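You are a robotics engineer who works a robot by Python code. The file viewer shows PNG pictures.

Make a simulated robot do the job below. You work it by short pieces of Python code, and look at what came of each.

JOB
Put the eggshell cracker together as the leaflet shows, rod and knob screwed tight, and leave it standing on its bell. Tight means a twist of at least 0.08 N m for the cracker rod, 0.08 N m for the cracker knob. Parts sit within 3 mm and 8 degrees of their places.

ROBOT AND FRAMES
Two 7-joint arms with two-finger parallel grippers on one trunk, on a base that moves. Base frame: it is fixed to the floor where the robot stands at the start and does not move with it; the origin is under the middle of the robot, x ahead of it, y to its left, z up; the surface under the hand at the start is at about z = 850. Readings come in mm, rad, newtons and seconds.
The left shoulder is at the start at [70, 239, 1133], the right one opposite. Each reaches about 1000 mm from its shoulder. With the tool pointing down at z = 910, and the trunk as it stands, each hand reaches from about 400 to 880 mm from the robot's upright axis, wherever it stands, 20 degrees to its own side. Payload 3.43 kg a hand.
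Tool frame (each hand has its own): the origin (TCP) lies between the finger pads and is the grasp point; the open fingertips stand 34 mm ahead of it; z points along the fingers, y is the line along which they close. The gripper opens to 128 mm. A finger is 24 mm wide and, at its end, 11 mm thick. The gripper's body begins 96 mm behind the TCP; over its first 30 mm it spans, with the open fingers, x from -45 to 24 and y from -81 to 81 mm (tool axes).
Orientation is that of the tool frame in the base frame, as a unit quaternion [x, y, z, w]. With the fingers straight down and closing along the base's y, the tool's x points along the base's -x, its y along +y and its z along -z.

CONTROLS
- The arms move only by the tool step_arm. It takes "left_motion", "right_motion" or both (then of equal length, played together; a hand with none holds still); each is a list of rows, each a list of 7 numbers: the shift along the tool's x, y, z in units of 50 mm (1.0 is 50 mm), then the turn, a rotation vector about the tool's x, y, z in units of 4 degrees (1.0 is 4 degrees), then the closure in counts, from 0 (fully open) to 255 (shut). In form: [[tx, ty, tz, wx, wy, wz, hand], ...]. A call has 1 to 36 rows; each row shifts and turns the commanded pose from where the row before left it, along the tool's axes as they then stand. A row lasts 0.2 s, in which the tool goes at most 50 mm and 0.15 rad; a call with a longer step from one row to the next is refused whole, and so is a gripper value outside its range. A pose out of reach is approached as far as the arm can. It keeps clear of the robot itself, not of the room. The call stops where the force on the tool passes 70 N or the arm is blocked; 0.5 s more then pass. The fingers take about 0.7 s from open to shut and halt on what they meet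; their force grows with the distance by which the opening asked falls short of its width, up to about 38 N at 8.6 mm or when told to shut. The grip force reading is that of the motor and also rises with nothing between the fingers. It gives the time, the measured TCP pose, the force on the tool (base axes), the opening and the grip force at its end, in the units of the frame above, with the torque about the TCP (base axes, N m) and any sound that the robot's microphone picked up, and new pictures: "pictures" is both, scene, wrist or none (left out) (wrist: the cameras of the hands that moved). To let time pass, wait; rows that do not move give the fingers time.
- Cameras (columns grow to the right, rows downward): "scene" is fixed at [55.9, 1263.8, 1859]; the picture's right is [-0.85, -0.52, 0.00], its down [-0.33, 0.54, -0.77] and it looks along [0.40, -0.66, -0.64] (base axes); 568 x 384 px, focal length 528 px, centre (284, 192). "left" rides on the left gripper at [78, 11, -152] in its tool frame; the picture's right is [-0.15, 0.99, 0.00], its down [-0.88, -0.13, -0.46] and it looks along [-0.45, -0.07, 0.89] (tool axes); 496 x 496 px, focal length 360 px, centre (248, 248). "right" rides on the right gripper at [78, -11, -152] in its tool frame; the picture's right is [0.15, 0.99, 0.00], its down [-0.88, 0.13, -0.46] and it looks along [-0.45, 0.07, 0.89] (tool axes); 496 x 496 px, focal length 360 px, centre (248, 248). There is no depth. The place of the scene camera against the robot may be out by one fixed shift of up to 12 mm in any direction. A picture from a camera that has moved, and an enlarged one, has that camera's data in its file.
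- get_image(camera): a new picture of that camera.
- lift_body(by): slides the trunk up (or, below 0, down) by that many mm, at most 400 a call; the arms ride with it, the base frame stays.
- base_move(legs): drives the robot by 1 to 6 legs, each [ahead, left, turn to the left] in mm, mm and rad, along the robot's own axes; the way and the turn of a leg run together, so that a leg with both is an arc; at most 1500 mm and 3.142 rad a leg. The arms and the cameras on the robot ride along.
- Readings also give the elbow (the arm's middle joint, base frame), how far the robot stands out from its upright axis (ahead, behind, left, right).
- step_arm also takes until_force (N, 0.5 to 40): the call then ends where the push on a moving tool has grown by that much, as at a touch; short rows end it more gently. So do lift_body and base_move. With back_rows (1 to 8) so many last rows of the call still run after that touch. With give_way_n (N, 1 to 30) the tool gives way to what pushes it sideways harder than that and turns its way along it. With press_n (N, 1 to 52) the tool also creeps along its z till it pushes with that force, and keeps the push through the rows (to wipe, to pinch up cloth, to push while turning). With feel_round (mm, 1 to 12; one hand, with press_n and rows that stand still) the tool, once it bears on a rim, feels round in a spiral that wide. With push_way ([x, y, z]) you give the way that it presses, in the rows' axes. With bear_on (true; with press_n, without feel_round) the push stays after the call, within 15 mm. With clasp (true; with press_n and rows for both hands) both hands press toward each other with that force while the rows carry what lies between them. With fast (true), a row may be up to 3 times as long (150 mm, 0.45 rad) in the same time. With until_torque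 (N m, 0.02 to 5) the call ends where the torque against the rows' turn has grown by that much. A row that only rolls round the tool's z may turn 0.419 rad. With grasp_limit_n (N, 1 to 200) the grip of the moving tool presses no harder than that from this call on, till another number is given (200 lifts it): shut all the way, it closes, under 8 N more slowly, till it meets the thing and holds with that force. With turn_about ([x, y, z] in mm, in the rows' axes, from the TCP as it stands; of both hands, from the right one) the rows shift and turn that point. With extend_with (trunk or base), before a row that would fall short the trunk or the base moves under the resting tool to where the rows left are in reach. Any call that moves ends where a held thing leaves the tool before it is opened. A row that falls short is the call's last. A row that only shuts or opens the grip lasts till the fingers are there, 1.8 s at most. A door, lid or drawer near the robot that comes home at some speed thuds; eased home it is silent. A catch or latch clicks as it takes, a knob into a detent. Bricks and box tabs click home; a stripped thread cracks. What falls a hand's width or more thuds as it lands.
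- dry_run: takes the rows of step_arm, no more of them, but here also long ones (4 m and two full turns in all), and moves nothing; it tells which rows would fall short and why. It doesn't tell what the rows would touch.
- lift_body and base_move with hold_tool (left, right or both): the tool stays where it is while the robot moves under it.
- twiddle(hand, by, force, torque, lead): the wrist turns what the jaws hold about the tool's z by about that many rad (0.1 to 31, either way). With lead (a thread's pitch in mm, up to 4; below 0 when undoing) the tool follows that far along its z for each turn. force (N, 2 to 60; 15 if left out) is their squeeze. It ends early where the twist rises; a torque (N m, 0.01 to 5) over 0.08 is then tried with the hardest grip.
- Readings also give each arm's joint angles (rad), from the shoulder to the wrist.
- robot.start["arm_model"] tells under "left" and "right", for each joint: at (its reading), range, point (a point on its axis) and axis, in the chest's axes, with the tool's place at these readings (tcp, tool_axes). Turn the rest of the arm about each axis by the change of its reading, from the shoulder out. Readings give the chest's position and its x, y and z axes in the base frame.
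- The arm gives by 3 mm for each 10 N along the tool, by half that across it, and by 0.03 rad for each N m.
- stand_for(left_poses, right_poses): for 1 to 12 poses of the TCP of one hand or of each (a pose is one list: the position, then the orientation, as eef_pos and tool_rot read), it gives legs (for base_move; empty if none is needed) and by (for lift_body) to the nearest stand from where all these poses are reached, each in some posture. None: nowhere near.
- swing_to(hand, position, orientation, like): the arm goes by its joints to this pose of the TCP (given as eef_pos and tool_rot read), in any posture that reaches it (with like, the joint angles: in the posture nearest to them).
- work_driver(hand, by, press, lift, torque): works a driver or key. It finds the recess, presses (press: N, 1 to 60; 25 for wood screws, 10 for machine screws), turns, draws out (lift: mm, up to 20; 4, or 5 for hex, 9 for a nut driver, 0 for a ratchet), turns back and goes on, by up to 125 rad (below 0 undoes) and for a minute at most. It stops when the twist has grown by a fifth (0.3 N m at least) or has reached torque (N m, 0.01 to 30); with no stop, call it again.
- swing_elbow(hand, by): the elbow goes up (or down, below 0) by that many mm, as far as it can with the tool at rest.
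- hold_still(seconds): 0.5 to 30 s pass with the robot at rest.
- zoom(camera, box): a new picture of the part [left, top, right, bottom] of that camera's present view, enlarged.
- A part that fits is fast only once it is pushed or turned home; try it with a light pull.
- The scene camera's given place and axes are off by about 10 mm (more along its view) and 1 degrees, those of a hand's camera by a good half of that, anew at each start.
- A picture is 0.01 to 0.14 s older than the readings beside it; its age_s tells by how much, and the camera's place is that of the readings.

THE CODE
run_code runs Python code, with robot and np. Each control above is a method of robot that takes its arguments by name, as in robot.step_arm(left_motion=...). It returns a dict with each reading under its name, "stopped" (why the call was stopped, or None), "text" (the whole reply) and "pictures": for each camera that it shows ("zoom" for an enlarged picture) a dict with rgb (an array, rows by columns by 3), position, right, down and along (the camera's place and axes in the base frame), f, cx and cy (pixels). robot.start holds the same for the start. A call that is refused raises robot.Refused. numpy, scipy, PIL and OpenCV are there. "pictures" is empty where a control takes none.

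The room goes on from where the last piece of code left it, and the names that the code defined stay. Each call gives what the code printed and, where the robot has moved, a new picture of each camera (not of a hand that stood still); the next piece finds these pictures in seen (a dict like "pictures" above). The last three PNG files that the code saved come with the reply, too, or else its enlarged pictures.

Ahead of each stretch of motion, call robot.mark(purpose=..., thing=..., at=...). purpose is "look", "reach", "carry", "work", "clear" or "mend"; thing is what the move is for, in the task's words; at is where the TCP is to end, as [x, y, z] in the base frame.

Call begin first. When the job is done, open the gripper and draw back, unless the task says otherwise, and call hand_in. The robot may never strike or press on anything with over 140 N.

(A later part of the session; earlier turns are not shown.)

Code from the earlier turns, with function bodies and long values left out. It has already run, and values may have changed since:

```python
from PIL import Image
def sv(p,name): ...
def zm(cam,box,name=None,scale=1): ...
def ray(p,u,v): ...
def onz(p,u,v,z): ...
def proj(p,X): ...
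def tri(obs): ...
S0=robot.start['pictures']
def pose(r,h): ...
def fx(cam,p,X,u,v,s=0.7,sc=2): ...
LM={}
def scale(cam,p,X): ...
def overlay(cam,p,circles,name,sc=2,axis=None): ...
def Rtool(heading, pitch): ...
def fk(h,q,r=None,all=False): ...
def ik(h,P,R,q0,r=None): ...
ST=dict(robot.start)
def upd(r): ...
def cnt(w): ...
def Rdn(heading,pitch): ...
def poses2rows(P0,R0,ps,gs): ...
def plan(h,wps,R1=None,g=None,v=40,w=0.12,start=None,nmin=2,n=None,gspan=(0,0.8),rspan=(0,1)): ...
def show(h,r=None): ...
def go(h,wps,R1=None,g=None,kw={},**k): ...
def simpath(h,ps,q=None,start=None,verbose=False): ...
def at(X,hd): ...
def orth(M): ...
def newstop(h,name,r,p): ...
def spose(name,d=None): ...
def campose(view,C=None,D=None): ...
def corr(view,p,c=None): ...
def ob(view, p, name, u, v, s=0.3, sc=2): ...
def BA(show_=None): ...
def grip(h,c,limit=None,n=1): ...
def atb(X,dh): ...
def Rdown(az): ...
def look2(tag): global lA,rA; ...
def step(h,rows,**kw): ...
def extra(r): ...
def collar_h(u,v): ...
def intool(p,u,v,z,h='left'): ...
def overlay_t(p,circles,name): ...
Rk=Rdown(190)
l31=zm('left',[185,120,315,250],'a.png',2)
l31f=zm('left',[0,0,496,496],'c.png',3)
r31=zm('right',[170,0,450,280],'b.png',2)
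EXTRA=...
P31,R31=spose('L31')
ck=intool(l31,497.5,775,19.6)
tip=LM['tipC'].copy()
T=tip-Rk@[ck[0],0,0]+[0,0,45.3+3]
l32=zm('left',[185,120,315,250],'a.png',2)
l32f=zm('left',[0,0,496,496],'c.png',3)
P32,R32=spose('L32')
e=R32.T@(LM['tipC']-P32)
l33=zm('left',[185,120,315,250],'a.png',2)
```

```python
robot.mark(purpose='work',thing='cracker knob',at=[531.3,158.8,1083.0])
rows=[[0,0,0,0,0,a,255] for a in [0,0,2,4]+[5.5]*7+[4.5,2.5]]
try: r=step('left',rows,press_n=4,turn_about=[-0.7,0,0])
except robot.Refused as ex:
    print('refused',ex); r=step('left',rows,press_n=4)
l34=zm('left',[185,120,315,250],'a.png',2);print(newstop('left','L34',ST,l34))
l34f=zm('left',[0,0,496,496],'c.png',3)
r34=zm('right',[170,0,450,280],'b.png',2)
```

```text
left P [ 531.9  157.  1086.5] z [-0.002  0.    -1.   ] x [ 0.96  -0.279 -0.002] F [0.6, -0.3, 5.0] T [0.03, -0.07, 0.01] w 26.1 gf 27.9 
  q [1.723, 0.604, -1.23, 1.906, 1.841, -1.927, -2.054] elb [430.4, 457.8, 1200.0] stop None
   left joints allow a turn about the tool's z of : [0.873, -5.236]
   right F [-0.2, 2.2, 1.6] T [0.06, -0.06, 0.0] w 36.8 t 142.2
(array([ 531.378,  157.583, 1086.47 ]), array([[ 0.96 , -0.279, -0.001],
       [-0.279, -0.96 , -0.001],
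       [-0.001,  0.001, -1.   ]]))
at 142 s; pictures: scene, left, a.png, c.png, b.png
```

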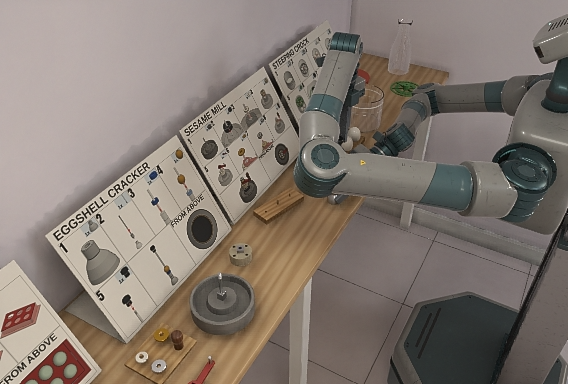

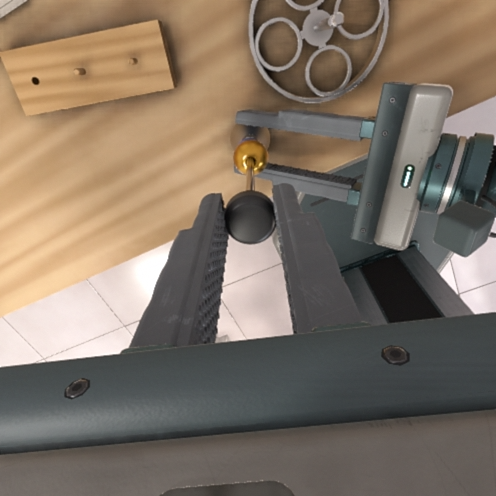

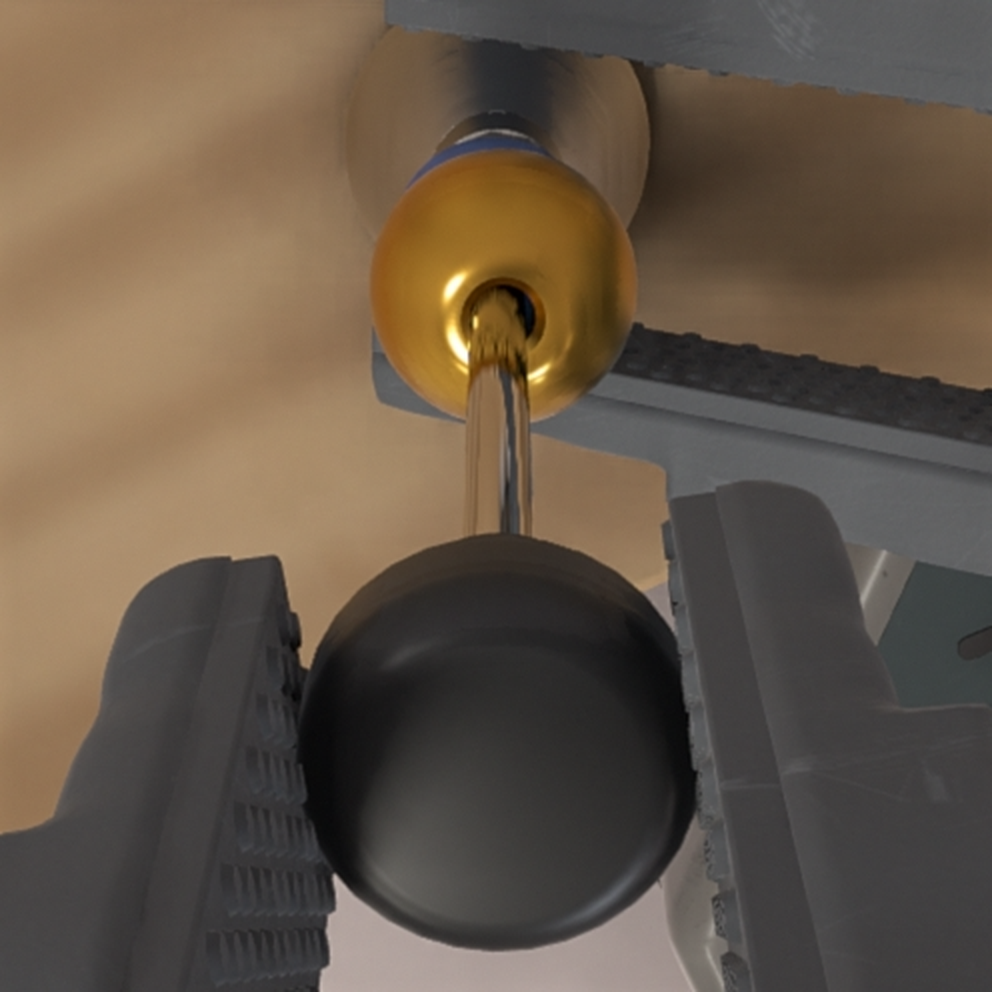

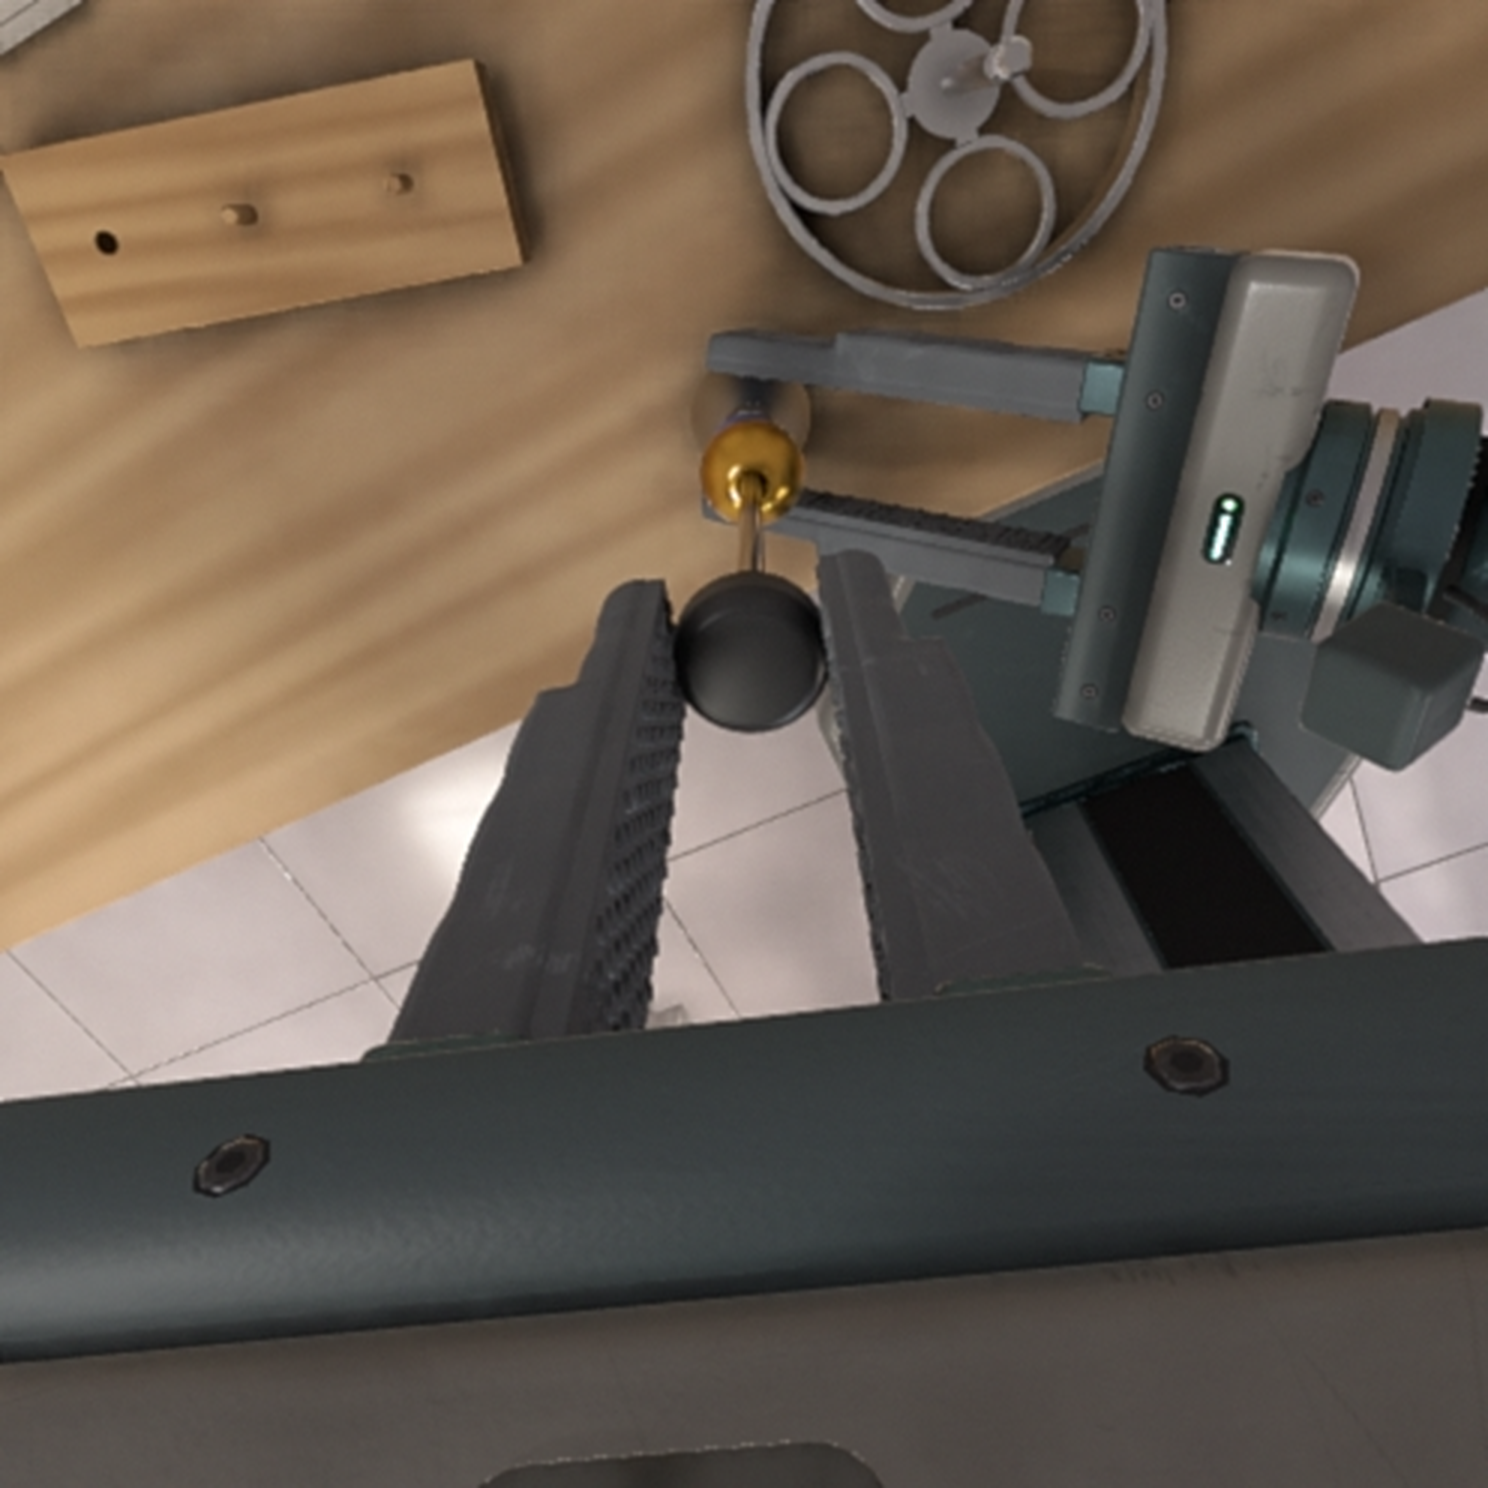

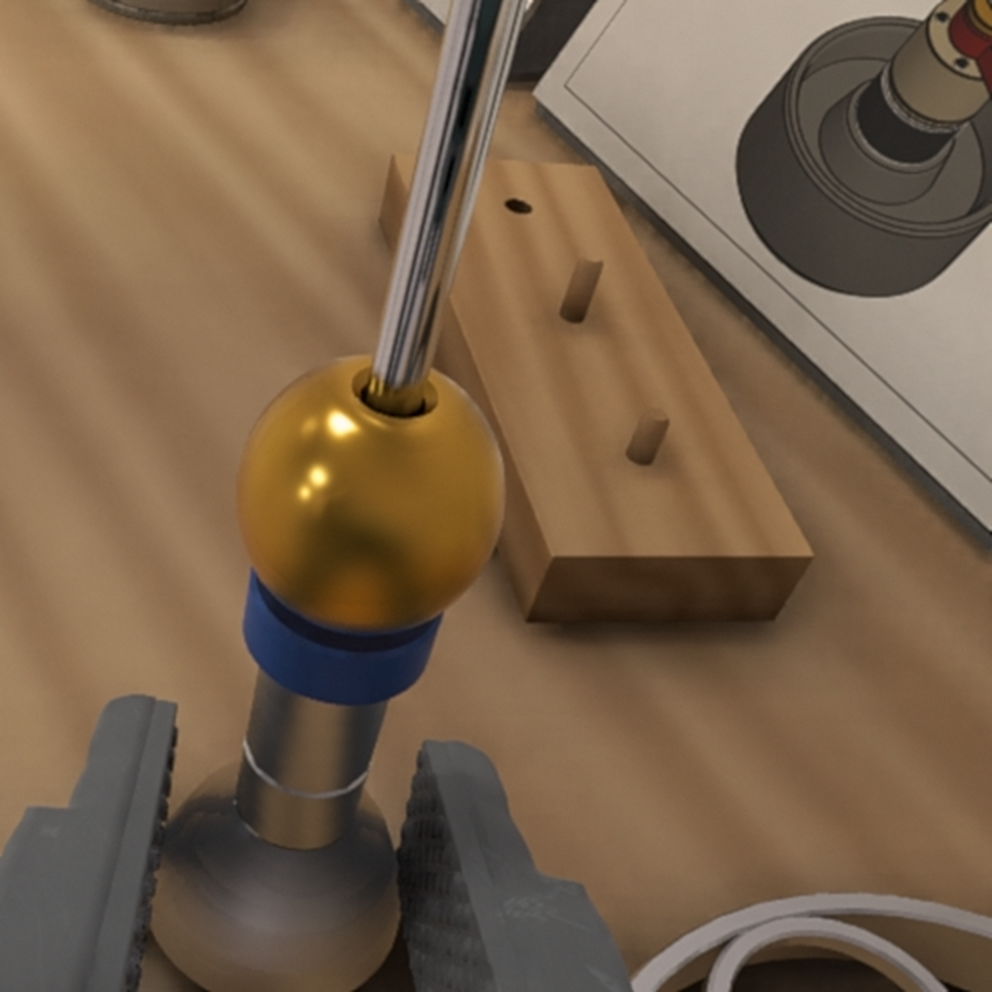

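```python
r=upd(robot.twiddle(hand='left',by=26,force=20,torque=0.15,lead=1.0));print(r['text'])
l35=zm('left',[185,120,315,250],'a.png',2);print(newstop('left','L35',ST,l35))
l35f=zm('left',[0,0,496,496],'c.png',3)
r35=zm('right',[170,20,450,300],'b.png',2)
```

```text
clock: 198.7
left_eef_pos: [531.3, 158.1, 1084.7]
left_tool_rot: [0.833, 0.553, -0.001, 0.003]
left_wrist_force: [-0.2, -0.3, -0.1]
left_mean force: [-0.27, -0.02, -0.04]
left_ft_torque: [0.0, -0.02, 0.02]
left_gripper_width: 41.3
left_grasp_force: 0.1
left_joint angles: [1.669, 0.593, -1.161, 1.909, 1.815, -1.97, -0.588]
left_elbow: [440.5, 455.6, 1181.0]
right_eef_pos: [521.1, 141.6, 883.0]
right_tool_rot: [0.732, 0.44, 0.445, -0.27]
right_wrist_force: [-0.3, 1.4, 5.3]
right_mean force: [0.51, 1.17, 5.23]
right_ft_torque: [0.09, -0.15, -0.03]
right_gripper_width: 35.8
right_grasp_force: 22.4
right_joint angles: [1.098, 0.41, -1.463, 2.164, -2.71, 0.871, 0.833]
right_elbow: [434.0, -380.3, 953.5]
trunk travel left (down, up): [-613.0, 327.0]
robot x, y, heading: [0.0, 2.2, -0.0]
stands out: [601.0, 299.0, 534.0, 446.0]
chest position: [4.9, 0.1, 1132.0]
chest axes: [[1.0, 0.0, -0.0038], [0.0, 1.0, -0.0005], [0.0038, 0.0005, 1.0]]
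fingers rolled: 21.59
strokes: 9
stopped: the twist at the wrist rose to the torque asked for
(array([ 531.866,  157.865, 1084.618]), array([[ 0.388,  0.922,  0.001],
       [ 0.922, -0.388, -0.007],
       [-0.006,  0.003, -1.   ]]))
at 199 s; pictures: scene, left, a.png, c.png, b.png
```

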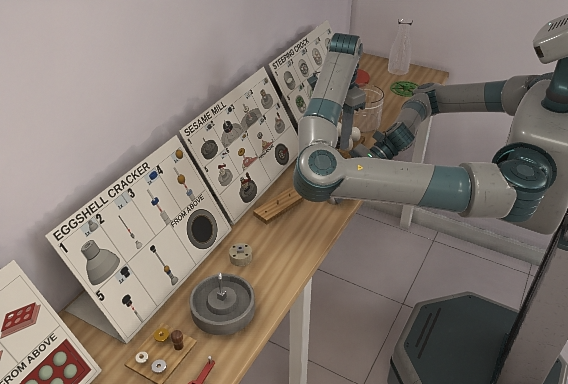

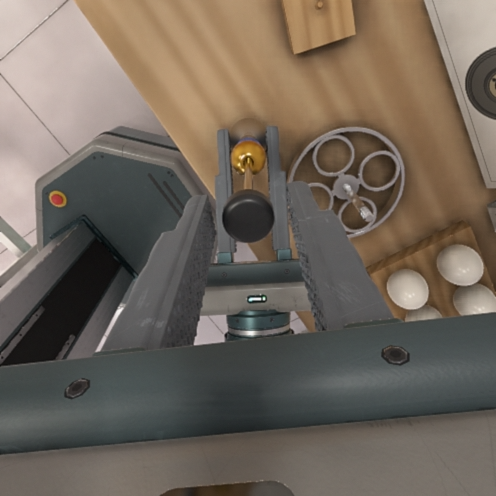

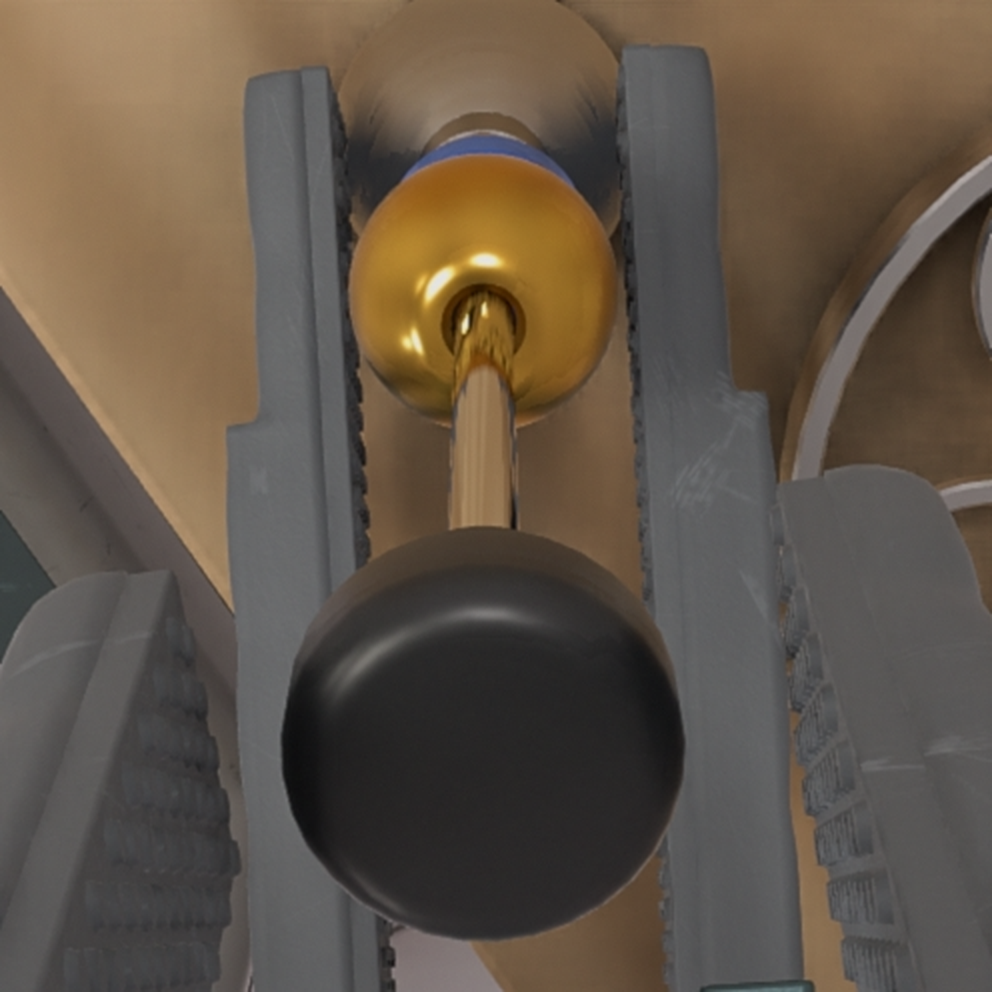

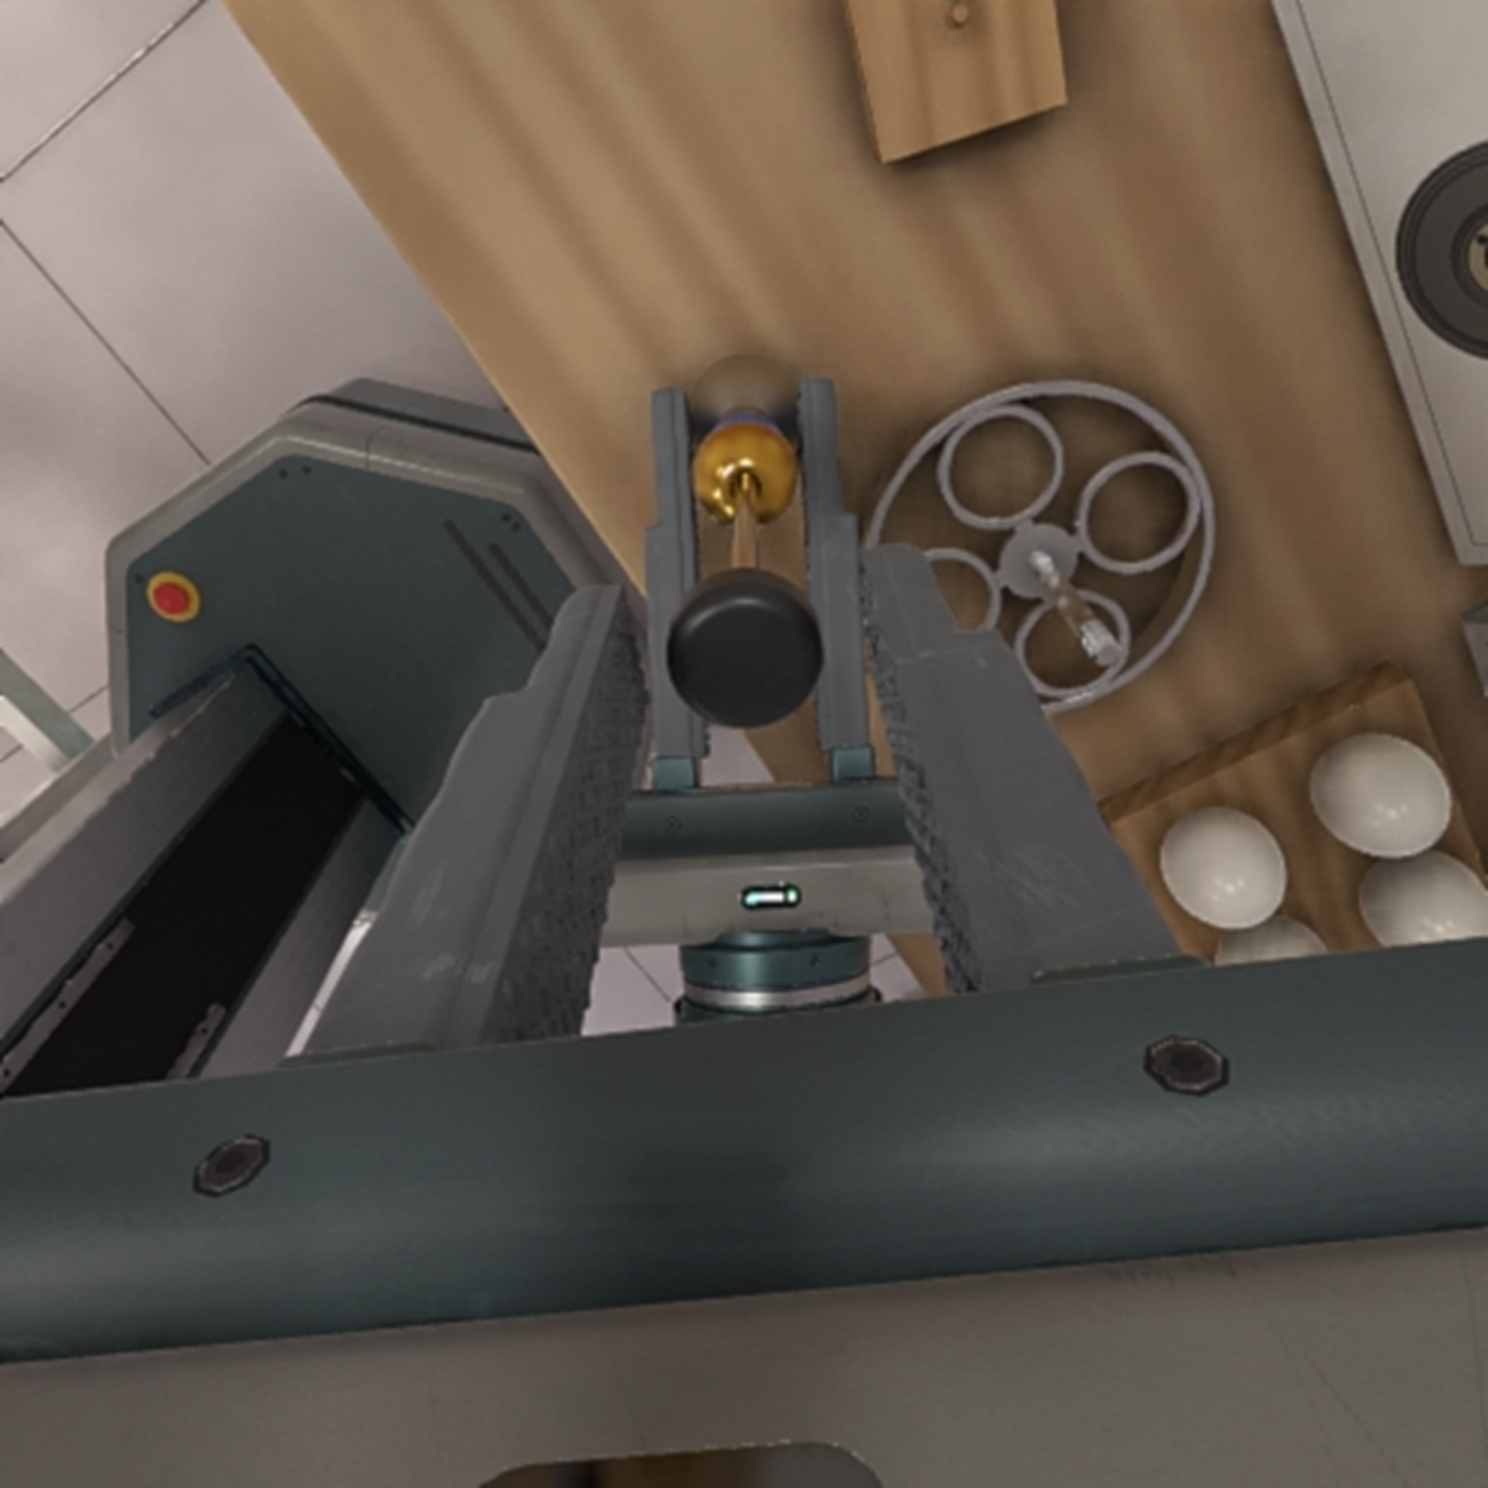

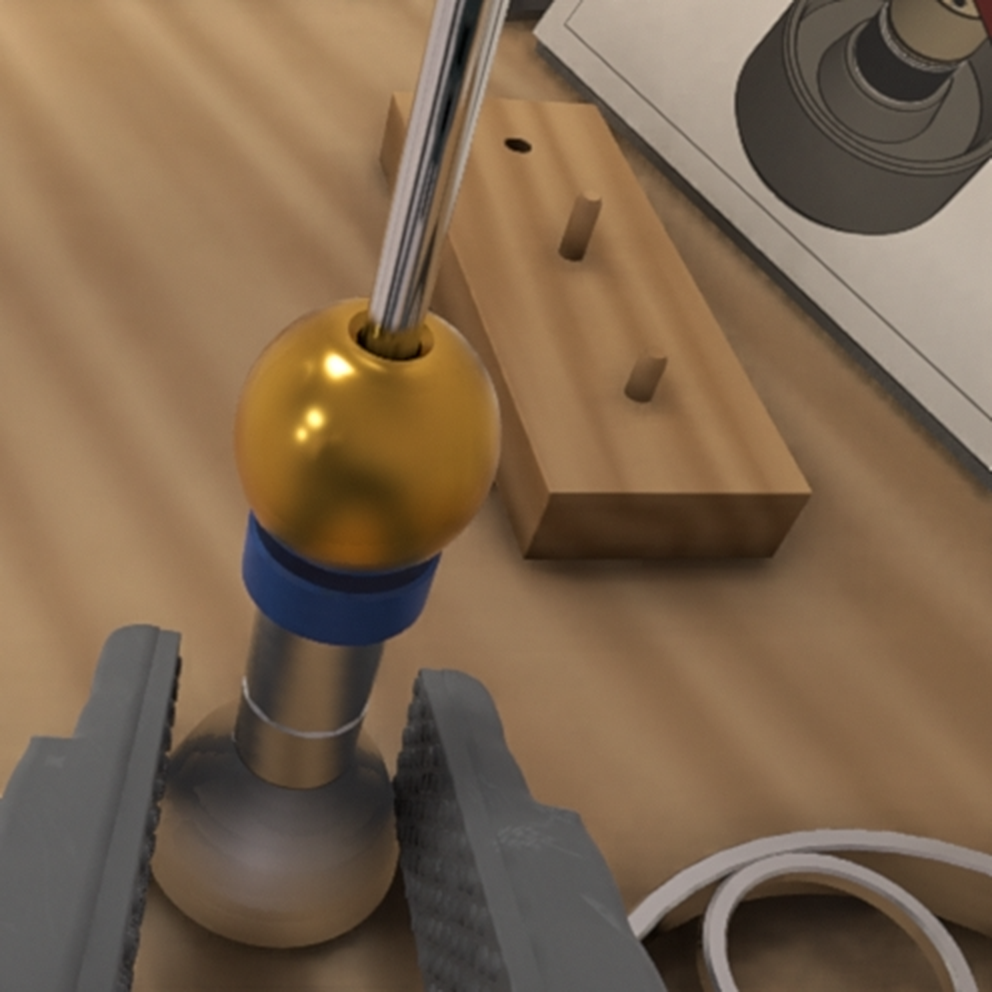

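```python
PL,RL=pose(ST,'left');PR,RR=pose(ST,'right')
TR=PR-RR[:,2]*75+[0,0,55];TL=PL+[10,95,105]
robot.mark(purpose='clear',thing='eggshell cracker',at=TR.tolist())
r=grip('right',cnt(62))
r36=zm('right',[170,20,450,300],'a.png',2)
rr=plan('right',[PR-RR[:,2]*40+[0,0,6],TR],n=10)
rl=plan('left',[PL+[0,0,35],PL+[2,20,75],TL],g=cnt(70),n=10,gspan=(0,.4))
d=robot.dry_run(left_motion=rl,right_motion=rr)['text'];print(d)
if 'every row' in d:
    r=upd(robot.step_arm(left_motion=rl,right_motion=rr));show('left');show('right');extra(r)
r37=zm('right',[0,0,496,496],'b.png',2)
s37=zm('scene',[295,125,375,212],'c.png',2)
```

```text
right P [521.4 141.3 882.9] z [ 0.411  0.786 -0.461] x [0.218 0.407 0.887] F [-0.5, 0.0, 0.4] T [0.03, -0.01, 0.0] w 61.6 gf 0.2 
  q [1.098, 0.41, -1.463, 2.166, -2.709, 0.873, 0.833] elb [434.0, -380.3, 953.5] stop None
every row is in reach
left P [ 542.8  253.6 1187.8] z [-0.004 -0.008 -1.   ] x [ 0.391  0.92  -0.009] F [0.5, -0.5, 0.1] T [0.01, -0.02, -0.01] w 70.3 gf 0.0 
  q [2.217, 0.757, -1.696, 1.719, 2.089, -1.81, -0.976] elb [337.9, 510.1, 1328.7] stop None
right P [491.1  83.6 970.7] z [ 0.414  0.783 -0.464] x [0.216 0.41  0.886] F [1.5, 0.6, 0.1] T [0.0, -0.02, 0.01] w 61.6 gf 0.1 
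  q [1.251, 0.538, -1.386, 2.395, -2.532, 0.99, 0.89] elb [433.7, -428.4, 1014.4] stop None
   left joints allow a turn about the tool's z of : [2.094, -4.363]
   right joints allow a turn about the tool's z of : [3.142, -4.363]
   right F [1.5, 0.6, 0.1] T [0.0, -0.02, 0.01] w 61.6 t 202.3
at 202 s; pictures: scene, right, left, a.png, b.png, c.png
```

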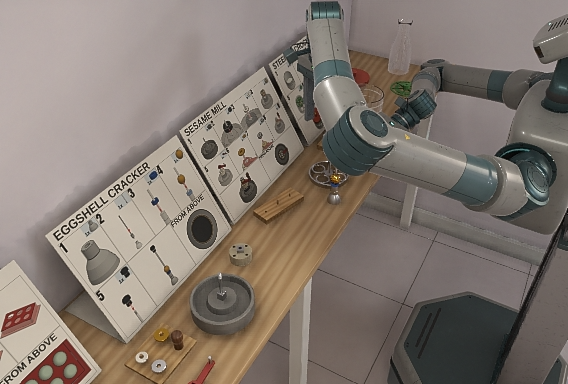

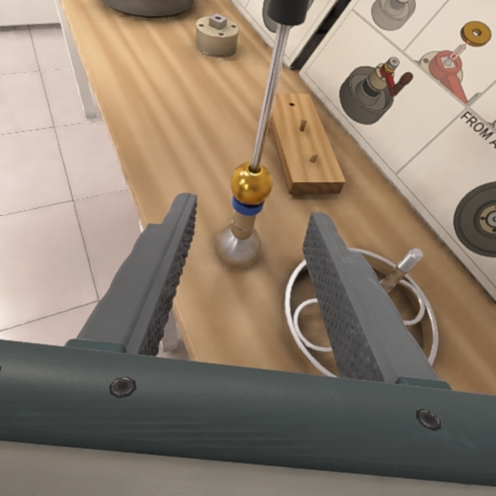

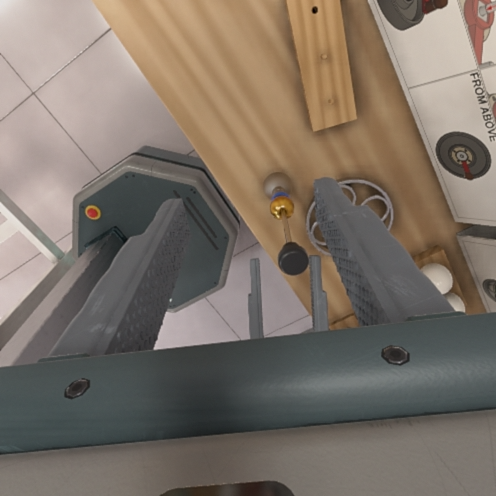

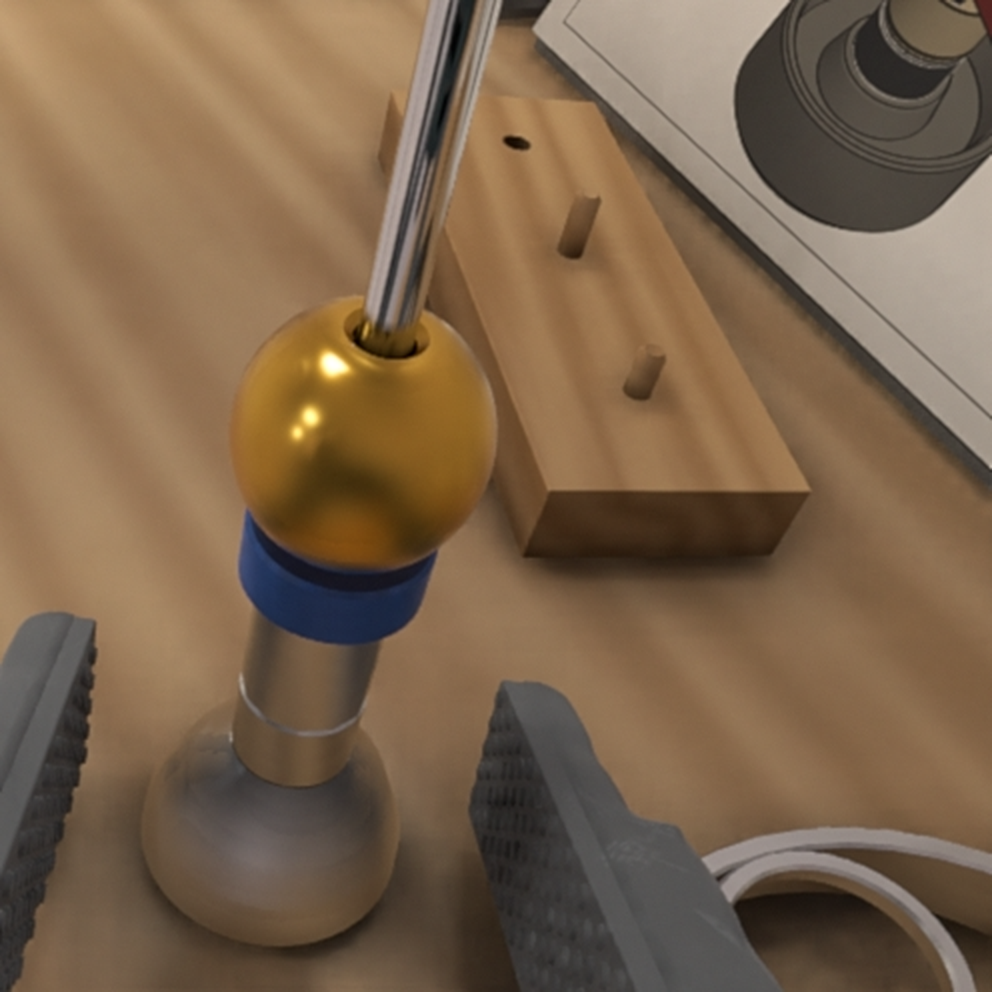

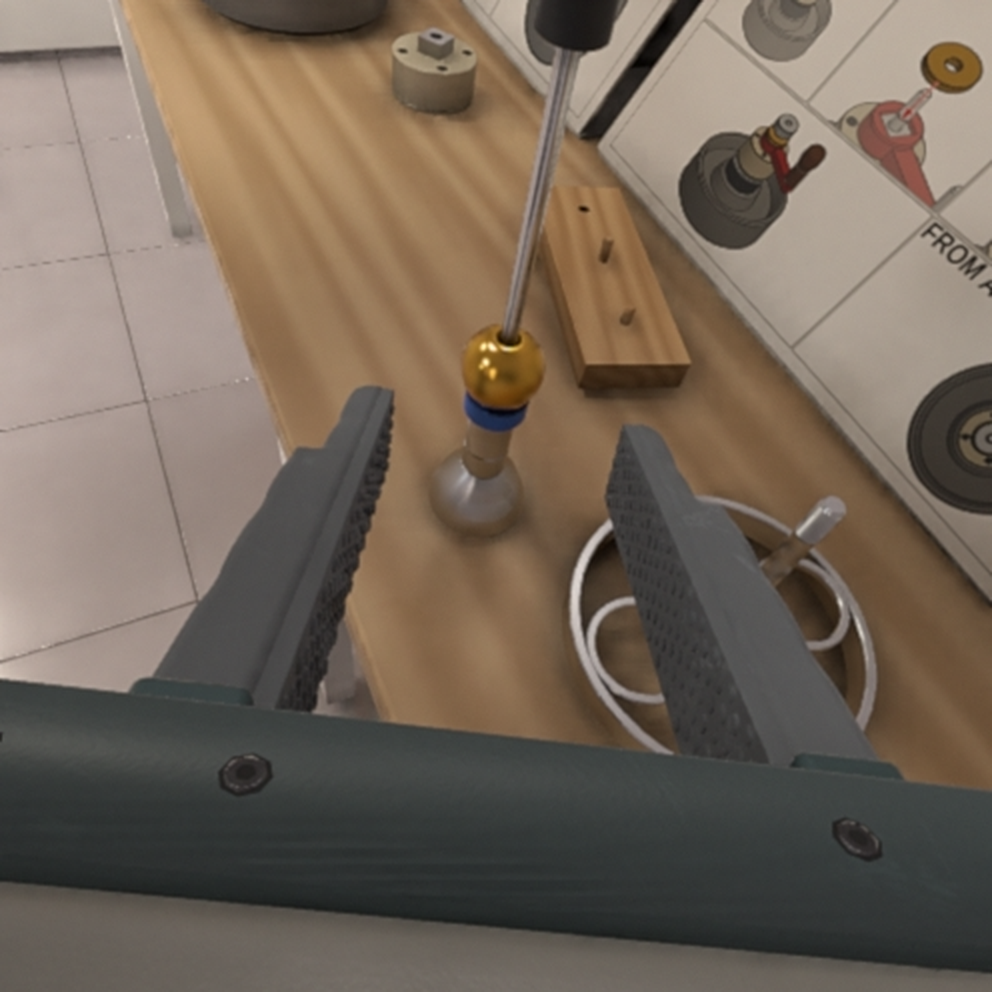

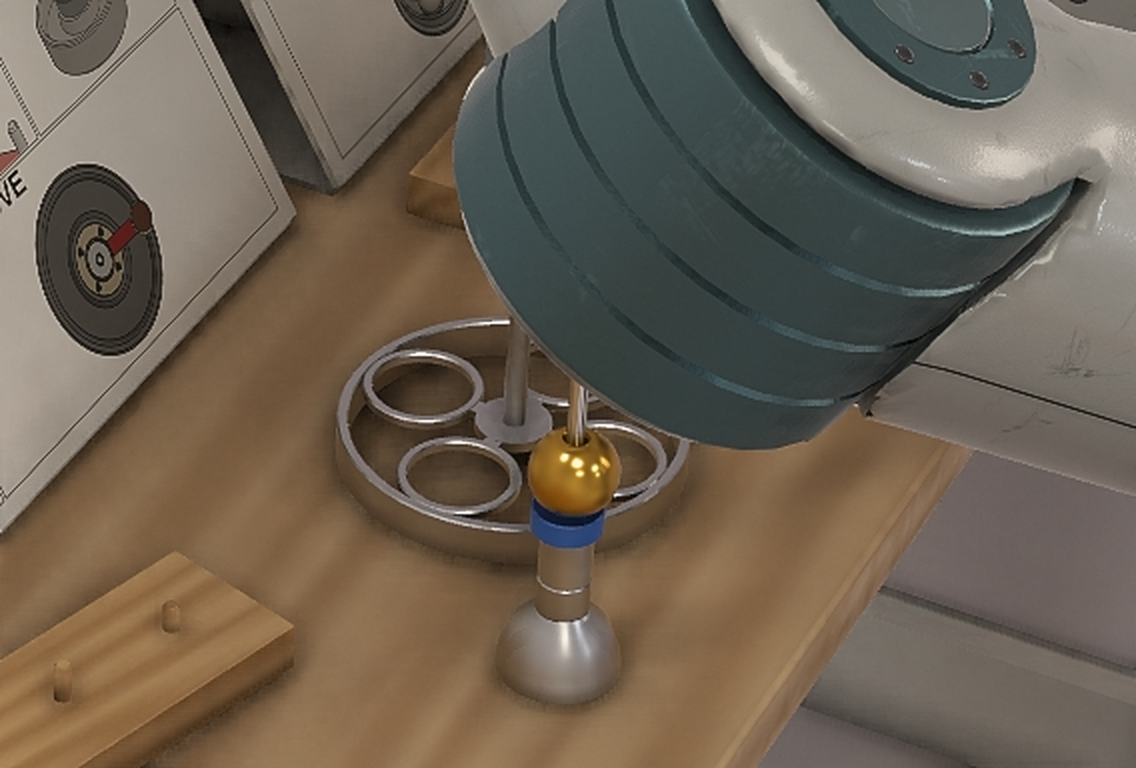

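```python
newstop('right','R37',ST,r37)
rk=zm('right',[245,0,325,80],'a.png',2)
for n,uv in dict(bc2=(585,365),bc3=(691,364),bc4=(617,187),post=(833,505)).items(): ob('R37',r37,n,*uv,s=.7)
BA(['bc2'])
ax=onz(corr('R37',r37),504/2,366/2,931.5);print('ball',ax)
overlay('R37',rk,[([ax[0]+.5,ax[1]+.4,1047-9.4],8.7)],'a.png')
sf=robot.get_image(camera='scene')['pictures']['scene']
Image.fromarray(np.vstack([np.asarray(S0['scene']['rgb']),np.asarray(sf['rgb'])]).astype('uint8')).resize((1136,1536),Image.LANCZOS).save('b.png')
zm('left',[230,140,480,390],'c.png',2);
```

```text
left [0.2 4.7 3.8] [-0.48 -0.27 -0.02]
right [-4.  -1.5  1.6] [-0.17  0.41 -0.33]
scene [-2.4 -5.3 13.3] [-0.01  1.09  0.74]
L33 [ 0. -0. -0.] [-0.  0.  0.] [ 529.6  158.4 1086.8]
L34 [ 0. -0.  0.] [-0.  0. -0.] [ 531.4  157.6 1086.5]
L35 [ 0. -0.  0.] [-0. -0. -0.] [ 531.9  157.9 1084.6]
R37 [ 0.3 -0.6  0.2] [ 0.  0. -0.] [491.4  82.9 970.6]
bc2 [606.8 204.1 866.6]
rms 0.67
  res scene ('R2', array([12. , 29.4, 34. ])) [2.2 1. ]
  res R4 ('R4', array([12. , -8.4, 34. ])) [2.4 0. ]
  res L6 ('R7', array([ 12., -27.,  34.])) [-0.3  2. ]
  res L9 balltop [-0.3  2.5]
  res L10 ('L10', array([ 12.  , -10.45,  34.  ])) [ 2.1 -0.7]
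  res L11 ('R11', array([ 12.  , -19.35,  34.  ])) [0.7 2.4]
  res L15 ('R15', array([ 12.  , -18.75,  34.  ])) [ 0.1 -2. ]
  res L15 ('R15', array([12.  , 18.75, 34.  ])) [-0.3  2.5]
  res L23 bc4 [-2.1  0.2]
  res L25 bc2 [-2.5  0.1]
  res L32 bc3 [3.  0.6]
ball [531.41  157.932 931.5  ]
at 202 s; pictures: a.png, b.png, c.png
```

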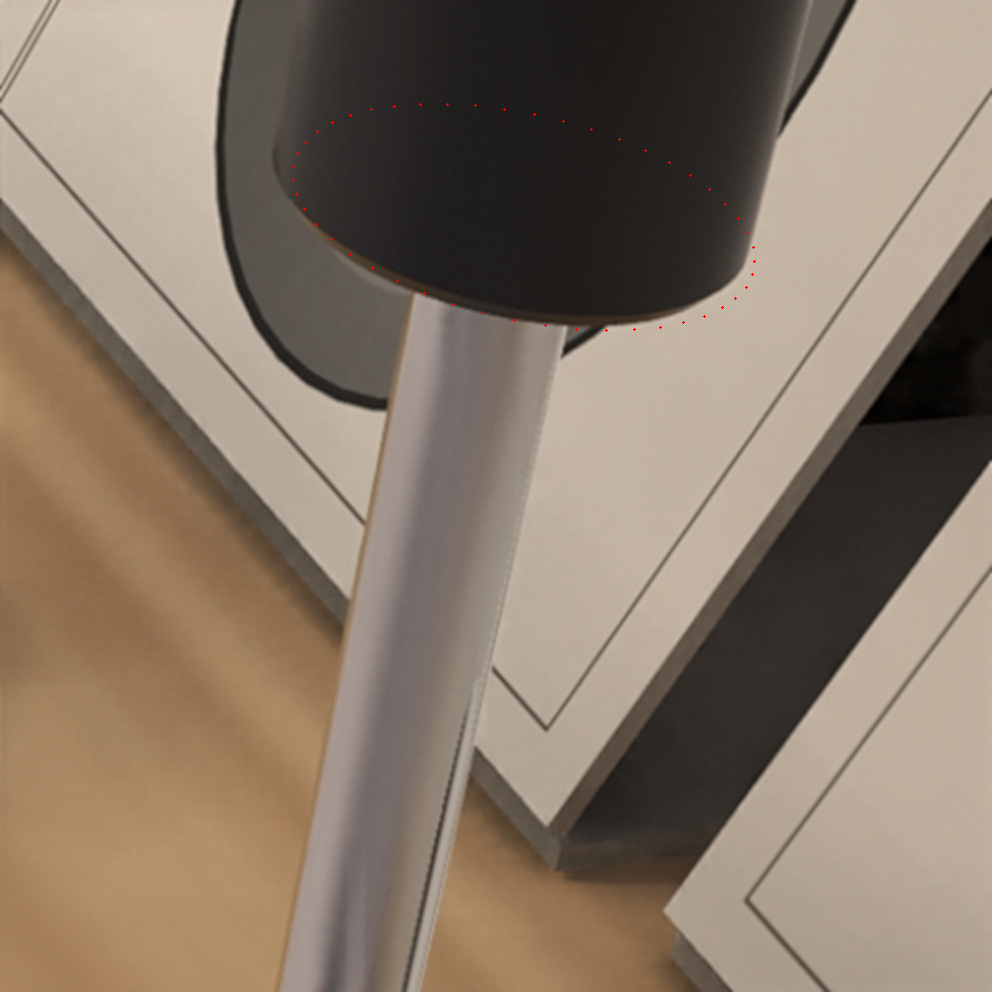

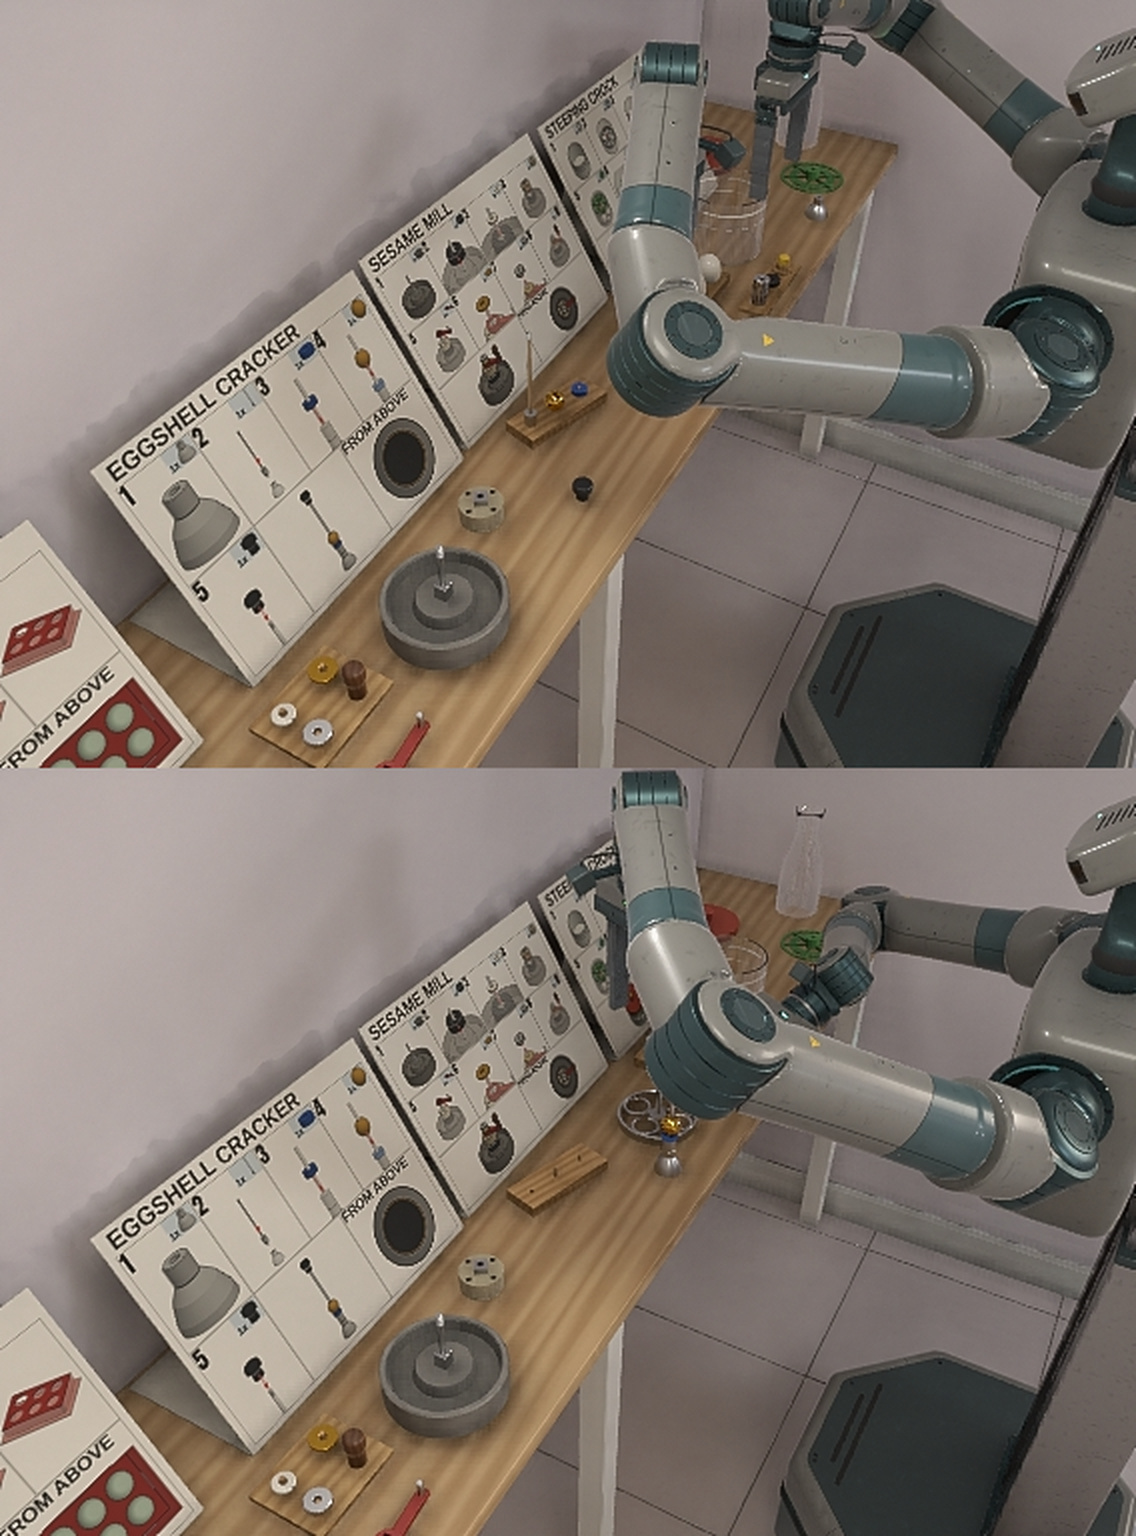

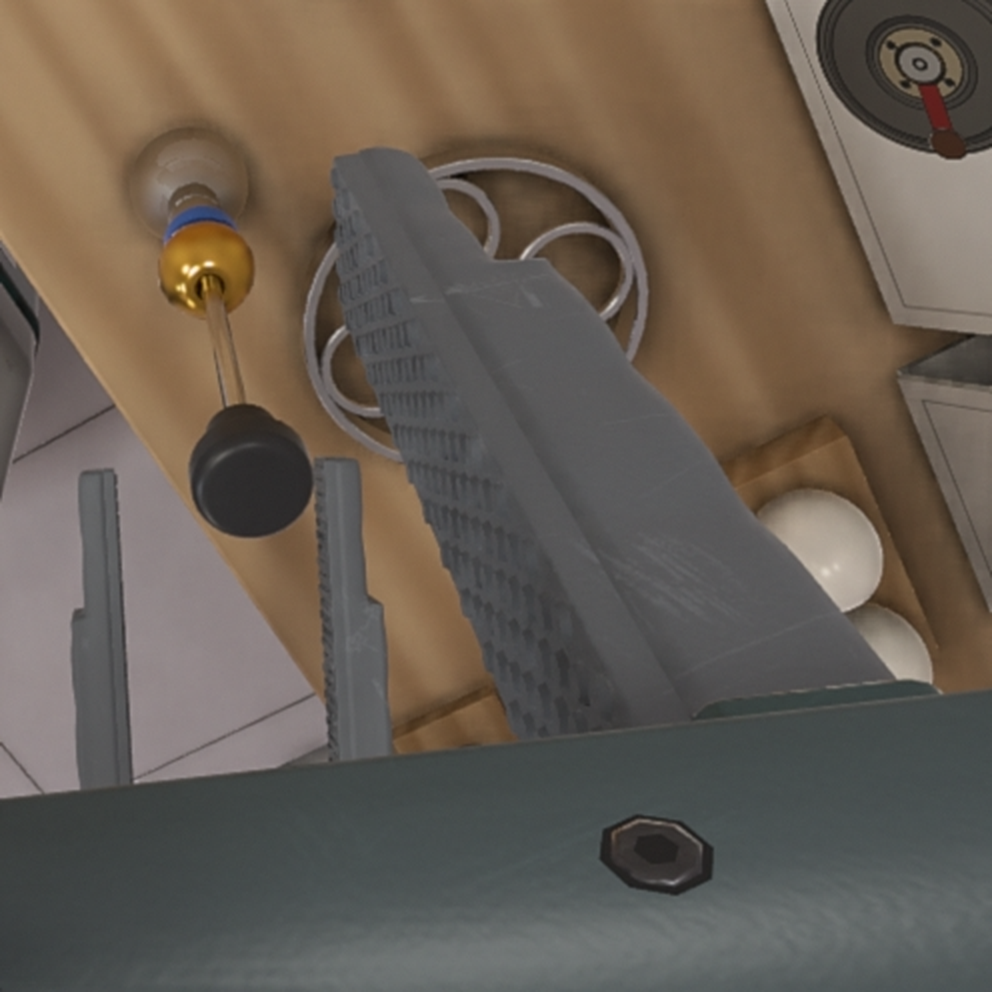

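Request:
hand_in()

```text
Handed in.
```

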